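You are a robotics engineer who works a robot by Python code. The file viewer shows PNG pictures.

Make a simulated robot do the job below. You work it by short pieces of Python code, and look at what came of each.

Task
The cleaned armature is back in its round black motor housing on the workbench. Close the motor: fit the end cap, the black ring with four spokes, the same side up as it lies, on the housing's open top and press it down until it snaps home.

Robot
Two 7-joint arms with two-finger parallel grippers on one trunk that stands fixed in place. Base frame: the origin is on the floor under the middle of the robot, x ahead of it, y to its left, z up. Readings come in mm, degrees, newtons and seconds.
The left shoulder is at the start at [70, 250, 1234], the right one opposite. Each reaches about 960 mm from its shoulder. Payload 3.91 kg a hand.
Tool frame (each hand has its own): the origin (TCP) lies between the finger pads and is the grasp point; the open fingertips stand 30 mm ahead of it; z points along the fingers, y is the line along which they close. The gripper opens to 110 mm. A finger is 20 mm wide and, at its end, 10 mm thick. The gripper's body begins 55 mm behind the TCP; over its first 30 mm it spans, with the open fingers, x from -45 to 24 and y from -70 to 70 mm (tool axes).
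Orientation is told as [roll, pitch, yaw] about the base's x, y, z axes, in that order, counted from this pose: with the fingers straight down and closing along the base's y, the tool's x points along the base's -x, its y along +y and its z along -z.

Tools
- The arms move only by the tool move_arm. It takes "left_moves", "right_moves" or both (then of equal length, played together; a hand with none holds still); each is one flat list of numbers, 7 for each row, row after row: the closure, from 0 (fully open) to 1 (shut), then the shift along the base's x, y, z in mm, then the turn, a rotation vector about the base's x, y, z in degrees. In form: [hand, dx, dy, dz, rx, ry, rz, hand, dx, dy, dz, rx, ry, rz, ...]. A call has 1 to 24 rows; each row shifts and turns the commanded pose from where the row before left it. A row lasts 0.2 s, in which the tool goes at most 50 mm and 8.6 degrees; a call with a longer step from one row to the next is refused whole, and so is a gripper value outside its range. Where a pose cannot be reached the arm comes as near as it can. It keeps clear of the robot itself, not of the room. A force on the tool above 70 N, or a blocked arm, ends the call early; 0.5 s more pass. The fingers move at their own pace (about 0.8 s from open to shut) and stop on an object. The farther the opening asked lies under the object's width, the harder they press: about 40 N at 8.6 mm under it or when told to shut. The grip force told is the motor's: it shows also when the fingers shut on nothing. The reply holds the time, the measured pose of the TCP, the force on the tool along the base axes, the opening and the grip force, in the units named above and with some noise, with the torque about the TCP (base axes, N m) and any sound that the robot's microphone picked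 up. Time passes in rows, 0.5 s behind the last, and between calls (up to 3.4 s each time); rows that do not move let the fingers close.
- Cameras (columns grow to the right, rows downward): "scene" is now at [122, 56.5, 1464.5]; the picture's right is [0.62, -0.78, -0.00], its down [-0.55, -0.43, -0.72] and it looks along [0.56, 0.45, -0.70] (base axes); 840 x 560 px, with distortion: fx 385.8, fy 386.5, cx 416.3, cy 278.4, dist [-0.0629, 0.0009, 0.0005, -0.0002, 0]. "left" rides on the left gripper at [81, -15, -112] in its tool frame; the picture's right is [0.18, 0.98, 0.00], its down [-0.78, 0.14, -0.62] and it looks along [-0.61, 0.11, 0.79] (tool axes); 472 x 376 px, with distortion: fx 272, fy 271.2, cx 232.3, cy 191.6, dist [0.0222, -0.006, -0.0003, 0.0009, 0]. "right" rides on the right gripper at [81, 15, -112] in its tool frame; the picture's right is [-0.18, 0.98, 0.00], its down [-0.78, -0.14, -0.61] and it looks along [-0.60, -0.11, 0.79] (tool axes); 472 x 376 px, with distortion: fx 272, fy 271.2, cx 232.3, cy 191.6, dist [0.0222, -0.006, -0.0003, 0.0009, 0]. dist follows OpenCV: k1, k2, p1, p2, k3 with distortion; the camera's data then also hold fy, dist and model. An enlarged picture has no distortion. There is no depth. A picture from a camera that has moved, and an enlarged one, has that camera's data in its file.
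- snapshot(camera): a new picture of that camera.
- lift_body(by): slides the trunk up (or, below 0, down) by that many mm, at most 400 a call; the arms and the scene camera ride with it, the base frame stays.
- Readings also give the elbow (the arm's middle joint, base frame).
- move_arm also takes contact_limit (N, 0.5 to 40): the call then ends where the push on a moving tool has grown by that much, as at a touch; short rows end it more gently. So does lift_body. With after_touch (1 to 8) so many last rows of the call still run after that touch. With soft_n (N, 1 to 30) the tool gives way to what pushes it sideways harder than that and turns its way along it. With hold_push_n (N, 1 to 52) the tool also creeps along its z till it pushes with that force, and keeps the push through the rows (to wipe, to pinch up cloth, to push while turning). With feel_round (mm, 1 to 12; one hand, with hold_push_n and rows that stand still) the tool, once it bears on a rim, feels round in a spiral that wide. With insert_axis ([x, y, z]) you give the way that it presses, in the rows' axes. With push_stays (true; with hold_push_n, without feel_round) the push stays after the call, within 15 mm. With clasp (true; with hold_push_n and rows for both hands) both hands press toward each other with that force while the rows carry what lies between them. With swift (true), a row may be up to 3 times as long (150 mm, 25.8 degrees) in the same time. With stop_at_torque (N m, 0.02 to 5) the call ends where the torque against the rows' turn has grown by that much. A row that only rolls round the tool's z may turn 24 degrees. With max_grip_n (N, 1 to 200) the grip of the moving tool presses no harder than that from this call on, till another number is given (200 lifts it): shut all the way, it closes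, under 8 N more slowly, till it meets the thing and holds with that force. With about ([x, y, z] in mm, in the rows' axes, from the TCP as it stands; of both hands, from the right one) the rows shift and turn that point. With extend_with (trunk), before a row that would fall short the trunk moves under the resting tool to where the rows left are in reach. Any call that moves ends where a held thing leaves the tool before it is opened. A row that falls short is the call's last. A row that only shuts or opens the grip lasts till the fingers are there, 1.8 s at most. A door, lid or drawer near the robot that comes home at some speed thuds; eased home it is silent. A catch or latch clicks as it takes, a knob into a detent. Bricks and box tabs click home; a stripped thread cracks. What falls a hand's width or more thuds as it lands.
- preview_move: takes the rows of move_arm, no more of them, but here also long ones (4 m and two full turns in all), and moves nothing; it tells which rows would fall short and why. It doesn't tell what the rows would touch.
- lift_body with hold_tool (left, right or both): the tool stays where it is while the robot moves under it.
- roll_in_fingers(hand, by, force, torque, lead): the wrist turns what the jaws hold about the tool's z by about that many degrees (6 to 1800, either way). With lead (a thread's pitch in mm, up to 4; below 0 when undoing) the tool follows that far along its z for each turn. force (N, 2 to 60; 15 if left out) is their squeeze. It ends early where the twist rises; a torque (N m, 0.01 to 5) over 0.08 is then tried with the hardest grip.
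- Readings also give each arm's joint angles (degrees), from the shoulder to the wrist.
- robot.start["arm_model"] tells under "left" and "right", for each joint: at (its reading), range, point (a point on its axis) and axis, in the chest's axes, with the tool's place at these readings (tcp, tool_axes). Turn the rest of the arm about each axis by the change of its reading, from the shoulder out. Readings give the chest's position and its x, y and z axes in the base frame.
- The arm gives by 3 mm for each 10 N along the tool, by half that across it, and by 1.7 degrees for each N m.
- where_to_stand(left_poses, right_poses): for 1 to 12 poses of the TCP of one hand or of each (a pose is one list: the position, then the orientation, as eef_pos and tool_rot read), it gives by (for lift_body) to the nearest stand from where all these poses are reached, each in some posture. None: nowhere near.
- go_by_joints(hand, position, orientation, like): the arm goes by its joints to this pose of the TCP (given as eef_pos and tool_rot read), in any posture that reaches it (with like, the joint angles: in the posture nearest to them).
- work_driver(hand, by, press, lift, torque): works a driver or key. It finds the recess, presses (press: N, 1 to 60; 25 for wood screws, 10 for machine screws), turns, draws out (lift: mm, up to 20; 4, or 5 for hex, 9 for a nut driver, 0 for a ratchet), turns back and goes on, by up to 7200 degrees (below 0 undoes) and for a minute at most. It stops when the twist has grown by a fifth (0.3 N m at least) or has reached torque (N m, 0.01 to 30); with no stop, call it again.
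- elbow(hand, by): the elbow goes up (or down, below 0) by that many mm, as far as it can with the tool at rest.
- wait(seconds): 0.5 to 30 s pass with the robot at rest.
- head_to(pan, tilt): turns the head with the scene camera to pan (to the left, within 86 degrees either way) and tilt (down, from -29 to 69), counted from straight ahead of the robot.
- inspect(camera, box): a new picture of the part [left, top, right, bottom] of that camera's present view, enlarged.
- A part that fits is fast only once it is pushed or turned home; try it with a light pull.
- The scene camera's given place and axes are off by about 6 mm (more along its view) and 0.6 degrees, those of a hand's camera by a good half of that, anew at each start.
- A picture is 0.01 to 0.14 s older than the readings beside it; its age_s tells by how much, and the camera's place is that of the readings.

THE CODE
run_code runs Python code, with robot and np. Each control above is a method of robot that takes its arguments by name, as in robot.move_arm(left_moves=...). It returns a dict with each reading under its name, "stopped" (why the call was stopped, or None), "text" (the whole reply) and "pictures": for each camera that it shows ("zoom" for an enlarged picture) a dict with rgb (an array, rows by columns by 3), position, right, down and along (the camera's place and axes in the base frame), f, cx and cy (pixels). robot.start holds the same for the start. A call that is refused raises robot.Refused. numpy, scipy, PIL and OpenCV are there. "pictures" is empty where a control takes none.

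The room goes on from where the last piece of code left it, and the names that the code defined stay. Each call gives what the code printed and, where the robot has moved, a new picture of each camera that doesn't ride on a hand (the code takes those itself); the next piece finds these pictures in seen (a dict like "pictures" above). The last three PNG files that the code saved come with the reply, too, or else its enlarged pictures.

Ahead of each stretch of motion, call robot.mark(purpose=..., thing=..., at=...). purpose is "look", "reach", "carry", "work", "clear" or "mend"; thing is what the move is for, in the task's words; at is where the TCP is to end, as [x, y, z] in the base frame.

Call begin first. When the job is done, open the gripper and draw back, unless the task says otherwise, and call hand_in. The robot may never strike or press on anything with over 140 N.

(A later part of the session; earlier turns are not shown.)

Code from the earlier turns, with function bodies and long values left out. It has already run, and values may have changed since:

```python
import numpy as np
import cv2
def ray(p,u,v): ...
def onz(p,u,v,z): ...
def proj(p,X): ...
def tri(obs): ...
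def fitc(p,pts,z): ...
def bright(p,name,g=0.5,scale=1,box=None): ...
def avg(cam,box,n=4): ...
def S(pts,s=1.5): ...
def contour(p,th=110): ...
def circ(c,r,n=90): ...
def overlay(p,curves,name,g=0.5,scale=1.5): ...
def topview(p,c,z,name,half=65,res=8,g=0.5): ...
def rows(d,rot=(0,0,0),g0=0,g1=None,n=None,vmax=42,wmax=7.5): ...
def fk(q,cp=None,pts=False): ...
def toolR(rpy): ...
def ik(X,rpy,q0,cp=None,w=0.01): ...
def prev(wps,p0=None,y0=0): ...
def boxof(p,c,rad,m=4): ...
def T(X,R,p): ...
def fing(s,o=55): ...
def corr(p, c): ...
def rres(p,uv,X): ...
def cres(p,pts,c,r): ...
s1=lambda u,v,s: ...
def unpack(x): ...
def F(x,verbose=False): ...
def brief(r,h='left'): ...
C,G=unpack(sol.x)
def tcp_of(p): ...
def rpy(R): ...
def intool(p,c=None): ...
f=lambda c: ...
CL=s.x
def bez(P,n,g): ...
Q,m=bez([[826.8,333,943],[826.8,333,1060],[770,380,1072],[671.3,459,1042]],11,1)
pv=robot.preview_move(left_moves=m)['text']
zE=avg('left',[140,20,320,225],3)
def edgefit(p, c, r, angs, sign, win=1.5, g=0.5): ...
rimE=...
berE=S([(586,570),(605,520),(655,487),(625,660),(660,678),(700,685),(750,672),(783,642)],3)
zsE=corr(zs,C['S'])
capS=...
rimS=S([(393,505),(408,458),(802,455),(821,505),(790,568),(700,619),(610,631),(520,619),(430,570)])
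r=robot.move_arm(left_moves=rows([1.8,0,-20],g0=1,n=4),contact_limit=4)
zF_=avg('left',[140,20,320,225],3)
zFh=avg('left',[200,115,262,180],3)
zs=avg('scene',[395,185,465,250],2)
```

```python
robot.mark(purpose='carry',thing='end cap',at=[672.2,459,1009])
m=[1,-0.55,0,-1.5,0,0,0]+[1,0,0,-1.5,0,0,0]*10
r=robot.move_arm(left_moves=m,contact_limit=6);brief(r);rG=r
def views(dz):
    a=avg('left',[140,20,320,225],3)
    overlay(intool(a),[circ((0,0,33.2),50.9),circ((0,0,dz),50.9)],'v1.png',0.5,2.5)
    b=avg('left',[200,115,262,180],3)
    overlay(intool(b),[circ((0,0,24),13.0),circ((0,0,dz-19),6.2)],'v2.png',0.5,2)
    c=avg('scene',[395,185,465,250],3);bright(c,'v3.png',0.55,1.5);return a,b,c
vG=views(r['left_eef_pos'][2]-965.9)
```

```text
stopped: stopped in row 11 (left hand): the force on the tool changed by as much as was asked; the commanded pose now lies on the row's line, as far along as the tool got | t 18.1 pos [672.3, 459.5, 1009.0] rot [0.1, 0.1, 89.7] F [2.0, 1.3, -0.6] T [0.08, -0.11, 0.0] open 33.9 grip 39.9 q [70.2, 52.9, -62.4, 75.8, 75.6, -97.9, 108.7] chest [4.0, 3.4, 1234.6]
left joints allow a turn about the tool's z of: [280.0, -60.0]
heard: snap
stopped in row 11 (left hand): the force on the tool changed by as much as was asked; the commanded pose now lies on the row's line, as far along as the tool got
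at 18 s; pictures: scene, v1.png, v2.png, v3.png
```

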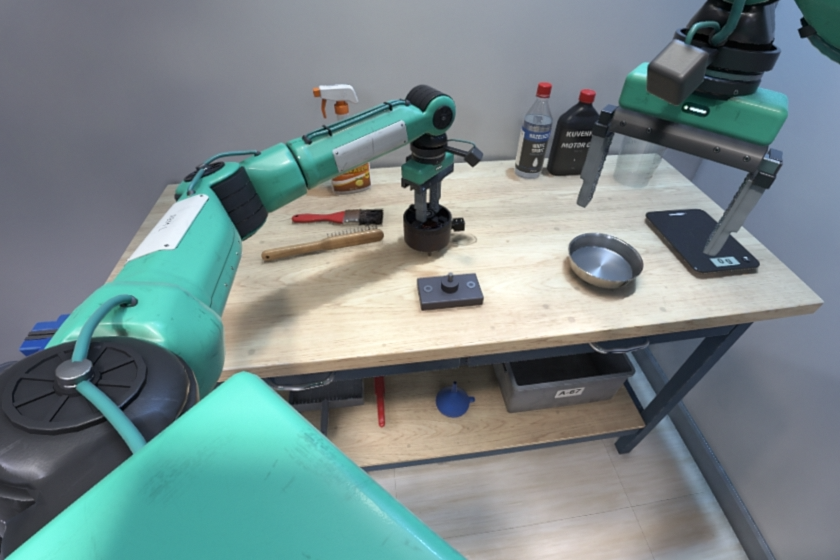

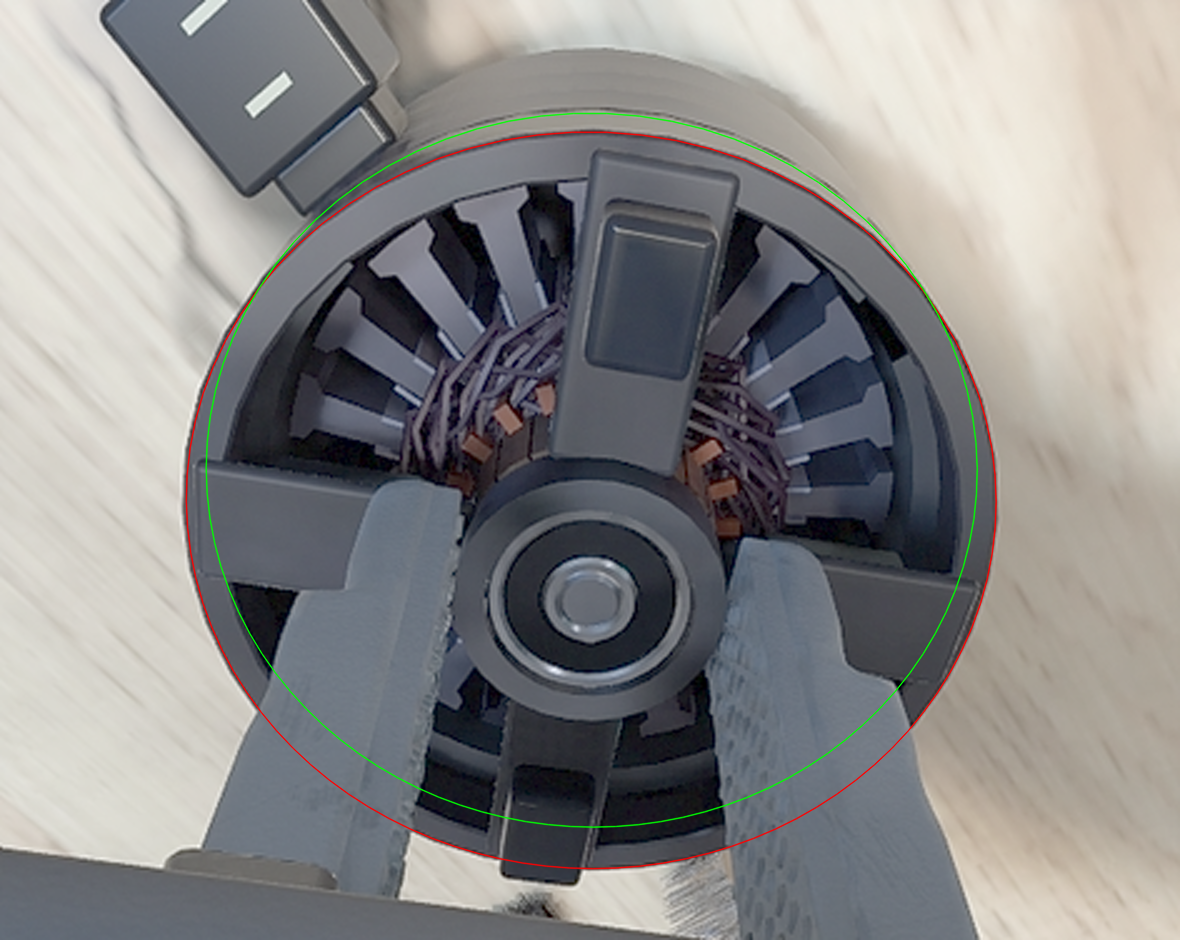

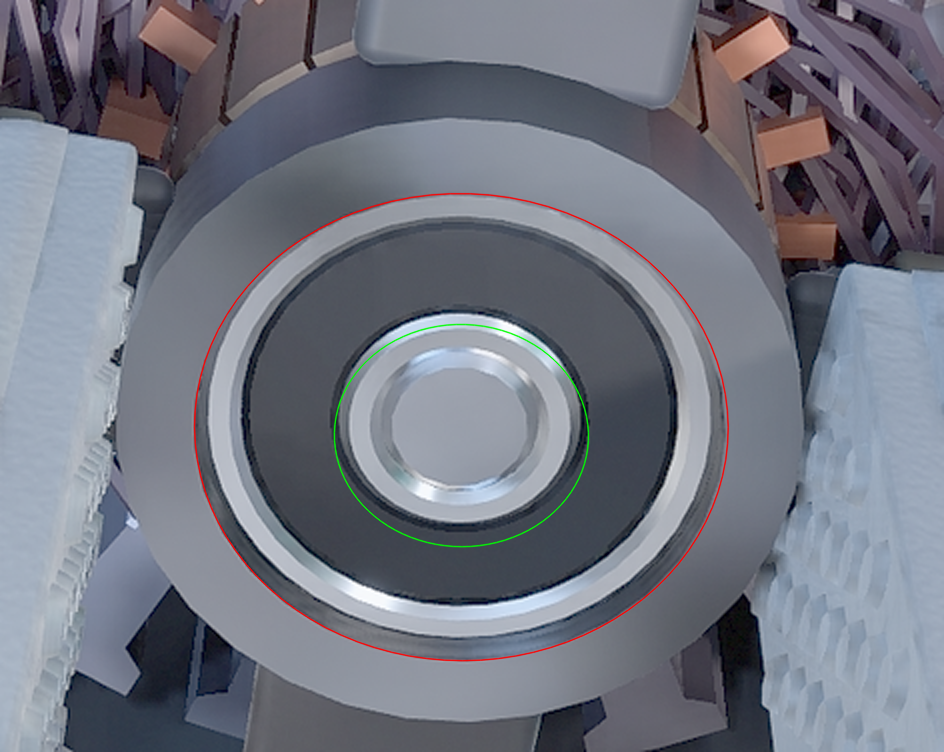

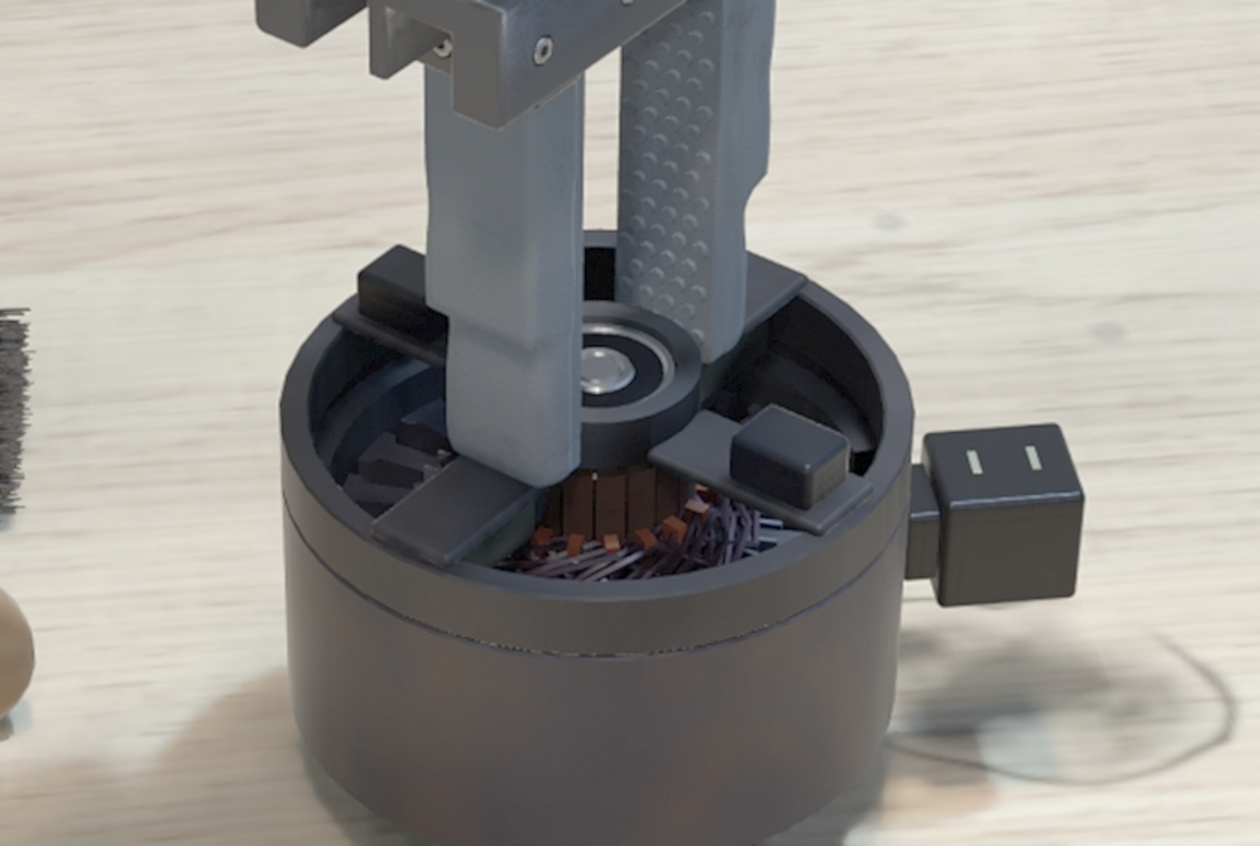

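```python
robot.mark(purpose='work',thing='end cap',at=[672.2,459.3,1008])
r=robot.move_arm(left_moves=[1,0,0,-2,0,0,0]*3+[1,0,0,0,0,0,0]*2);brief(r);rH=r
c=avg('scene',[395,185,465,250],2);bright(c,'v3.png',0.55,1.5)
```

```text
stopped: None | t 19.2 pos [672.3, 459.5, 1009.0] rot [0.1, 0.1, 89.8] F [-0.1, 4.2, 10.4] T [0.04, 0.07, -0.05] open 33.9 grip 40.1 q [70.2, 52.7, -62.3, 75.4, 75.4, -97.9, 108.5] chest [5.1, 1.9, 1234.6]
left joints allow a turn about the tool's z of: [280.0, -60.0]
at 19 s; pictures: scene, v3.png
```

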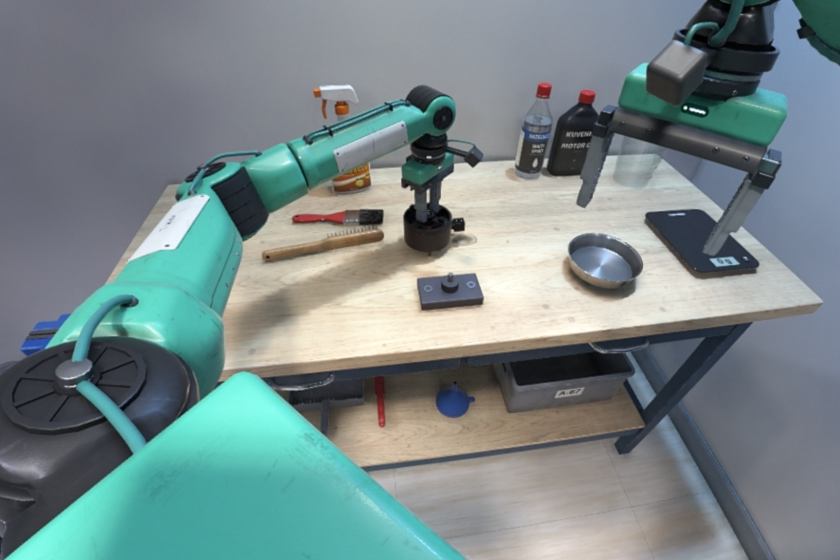

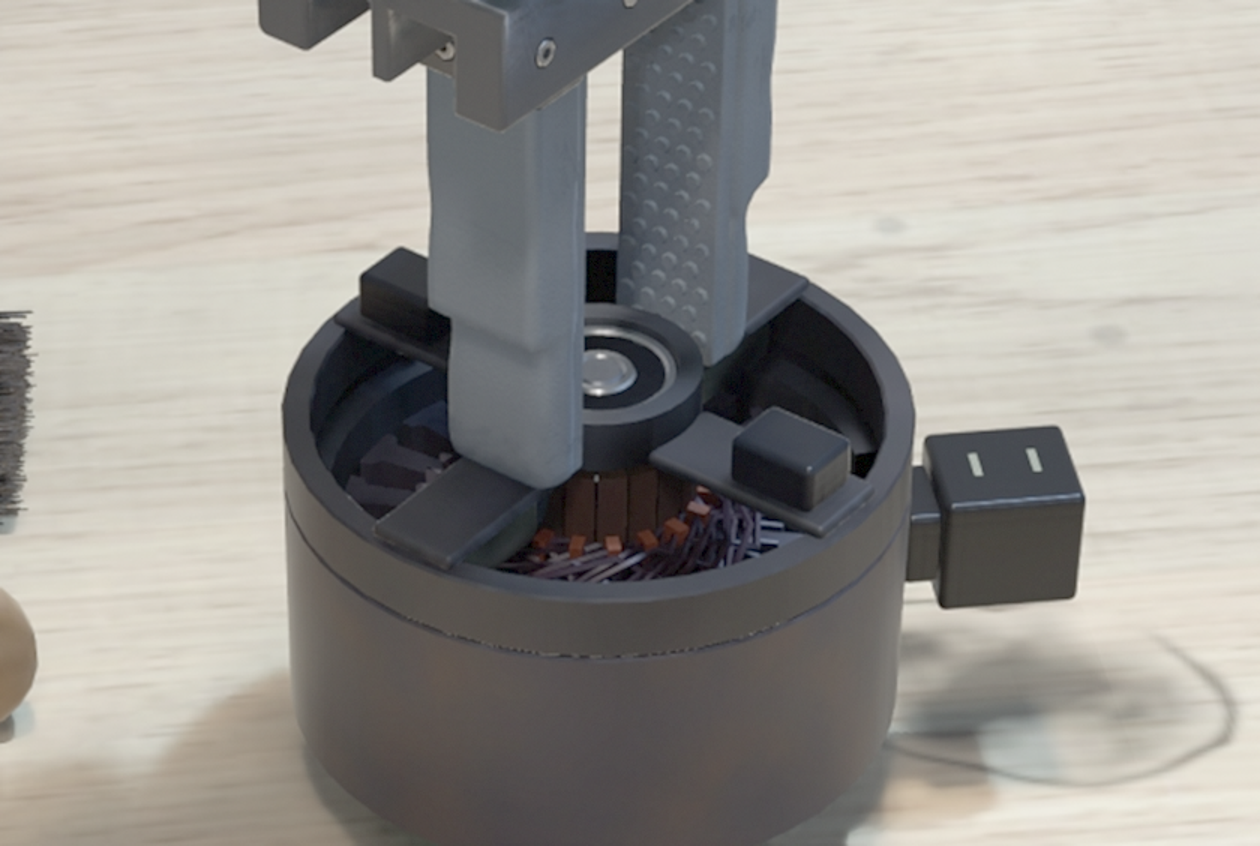

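```python
robot.mark(purpose='work',thing='end cap',at=[672.2,459.3,1009.5])
r=robot.move_arm(left_moves=[1,0,0,3,0,0,0,1,0,0,3,0,0,0,1,0,0,1.8,0,0,0]+[1,0,0,0,0,0,0]*3);brief(r);rI=r
c=avg('scene',[395,185,465,250],2);bright(c,'v3.png',0.55,1.5)
b=avg('left',[200,115,262,180],2);overlay(intool(b),[circ((0,0,24),13.0),circ((0,0,24.1),6.2)],'v2.png',0.5,2)
```

```text
stopped: None | t 20.5 pos [672.6, 459.2, 1009.2] rot [0.2, 0.0, 89.8] F [-0.6, 1.3, -6.6] T [0.12, -0.05, 0.03] open 33.9 grip 40.0 q [70.2, 52.8, -62.2, 75.8, 75.3, -98.2, 108.8] chest [6.0, 2.7, 1233.9]
left joints allow a turn about the tool's z of: [280.0, -60.0]
at 21 s; pictures: scene, v3.png, v2.png
```

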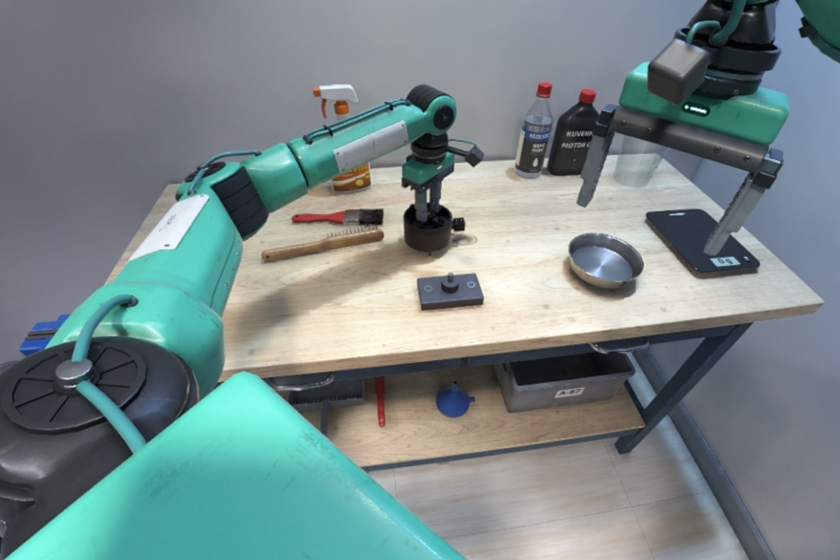

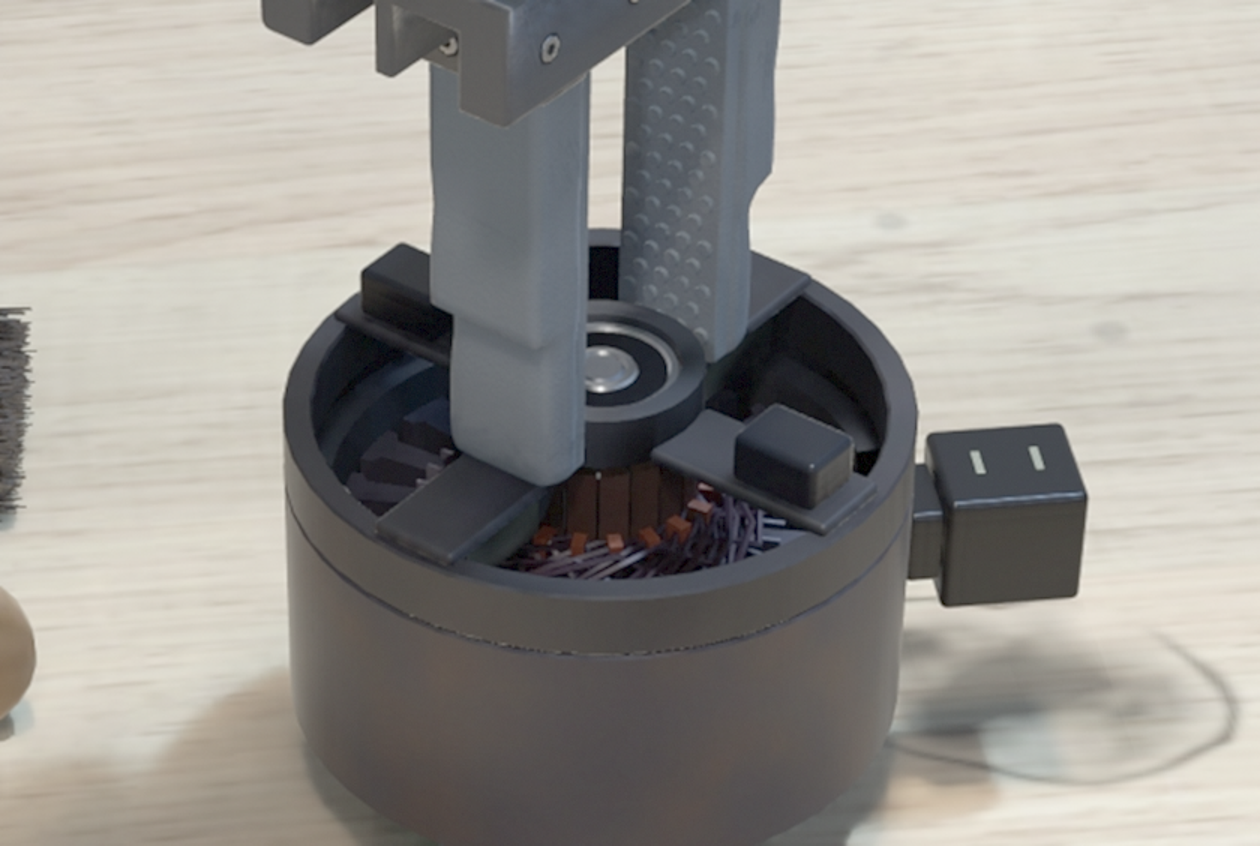

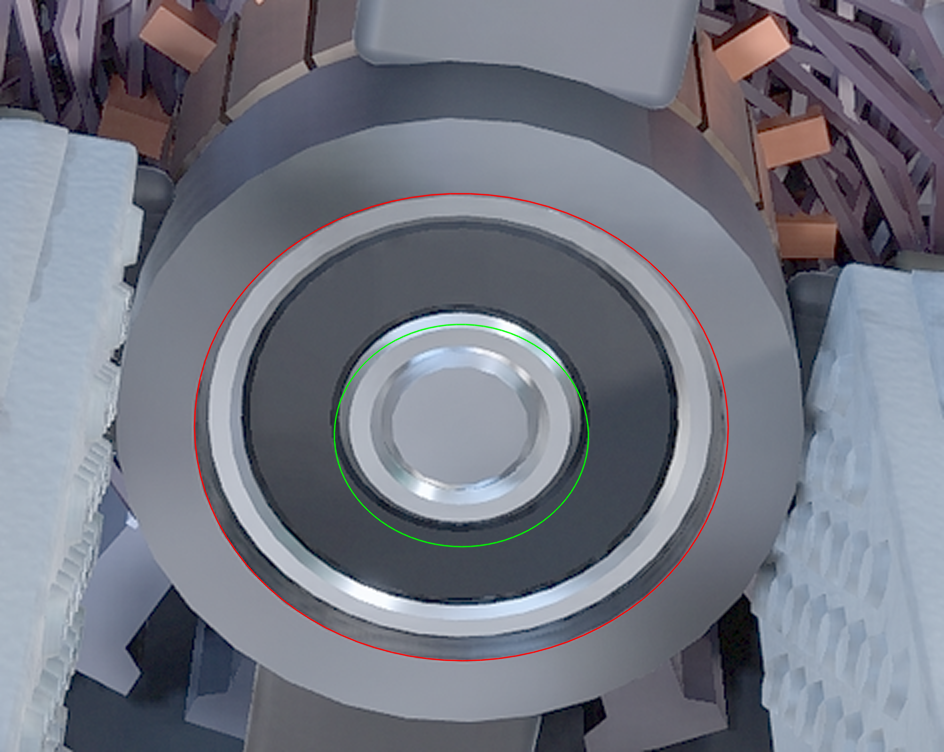

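```python
robot.mark(purpose='clear',thing='end cap',at=[672,459,1128])
m=[1,0,0,-2.2,0,0,0, .5,0,0,0,0,0,0]+rows([0,0,120],g0=.5,g1=0,n=6)
pv=robot.preview_move(left_moves=m)['text'];print(pv);assert pv.startswith('every')
r=robot.move_arm(left_moves=m);brief(r)
c=avg('scene',[395,195,472,260],2);bright(c,'v3.png',0.55,1.5)
Lz=robot.snapshot(camera='left')['pictures']['left']
a=avg('left',boxof(corr(Lz,CL),(672,459,970),65),2);bright(a,'v1.png',0.55,2)
```

```text
every row is in reach
stopped: None | t 23.0 pos [672.5, 459.3, 1128.6] rot [-0.1, 0.2, 89.8] F [0.3, -0.6, -0.4] T [0.03, -0.02, -0.04] open 110.0 grip 0.1 q [81.9, 52.1, -62.3, 74.3, 79.0, -108.6, 109.0] chest [5.2, 1.0, 1234.6]
left joints allow a turn about the tool's z of: [280.0, -60.0]
at 23 s; pictures: scene, v3.png, v1.png
```

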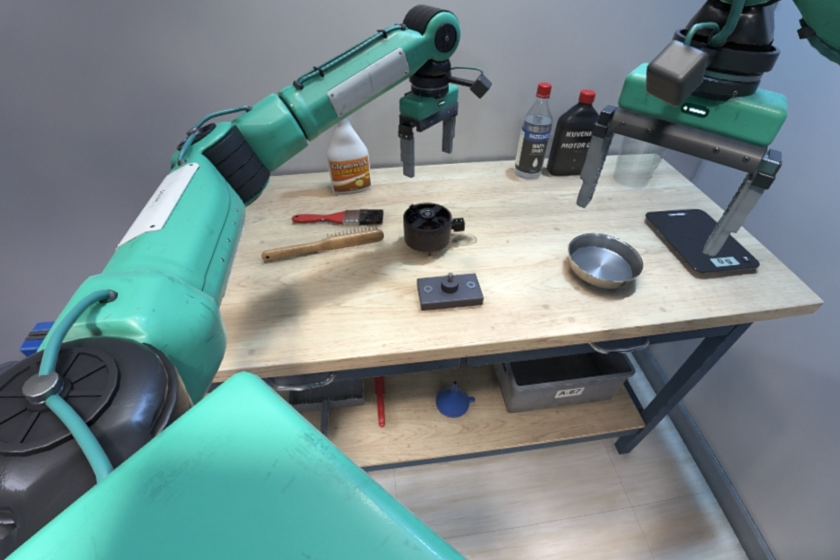

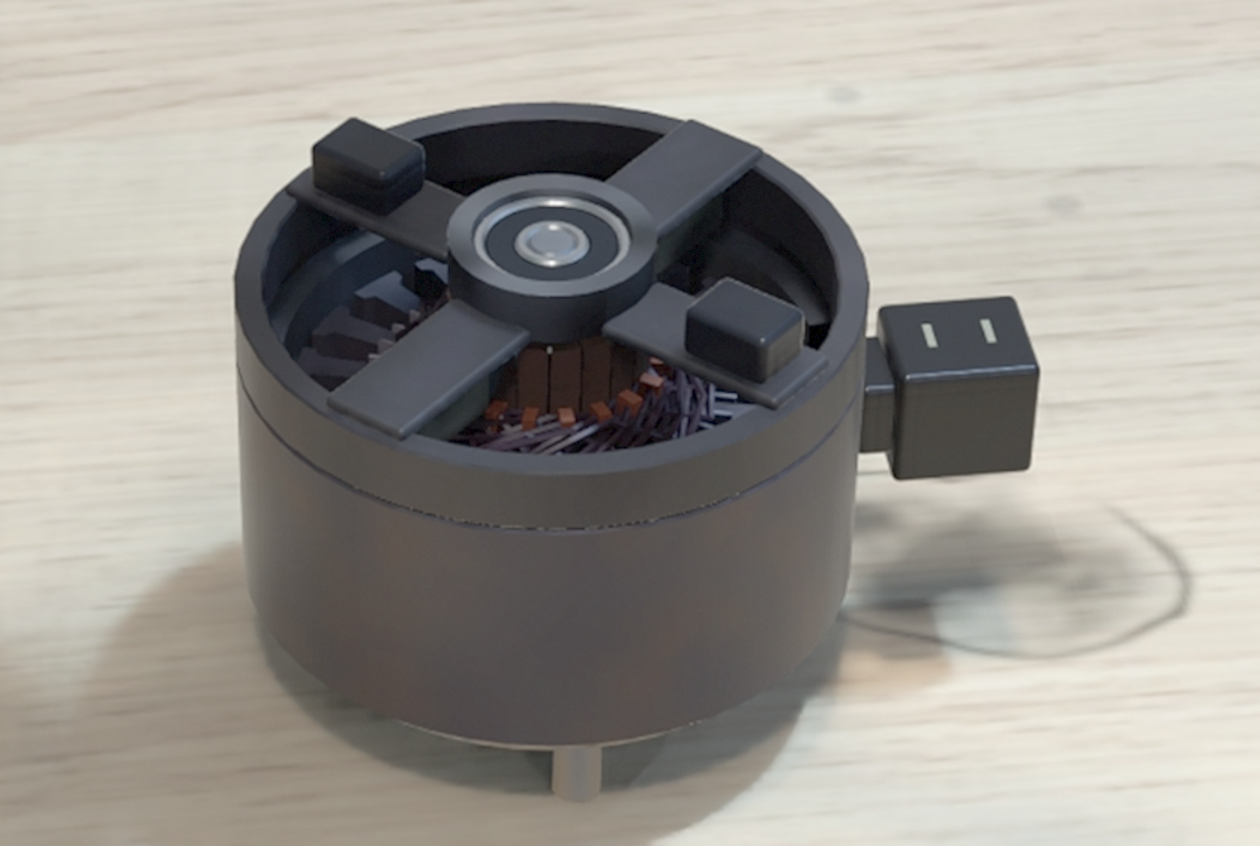

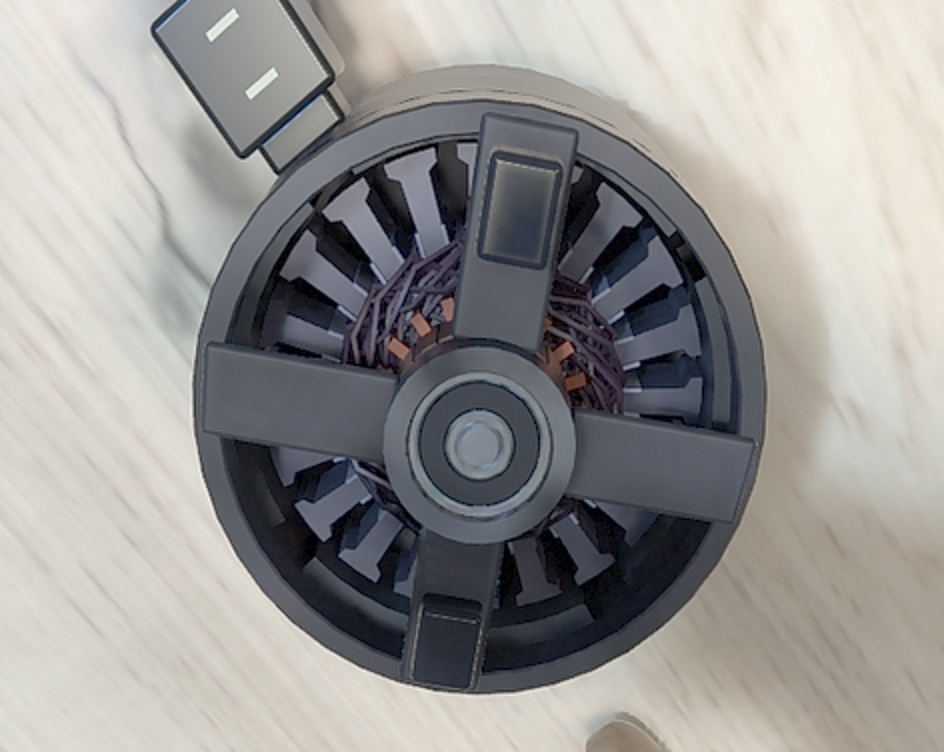

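Request:
hand_in()

```text
Handed in.
```

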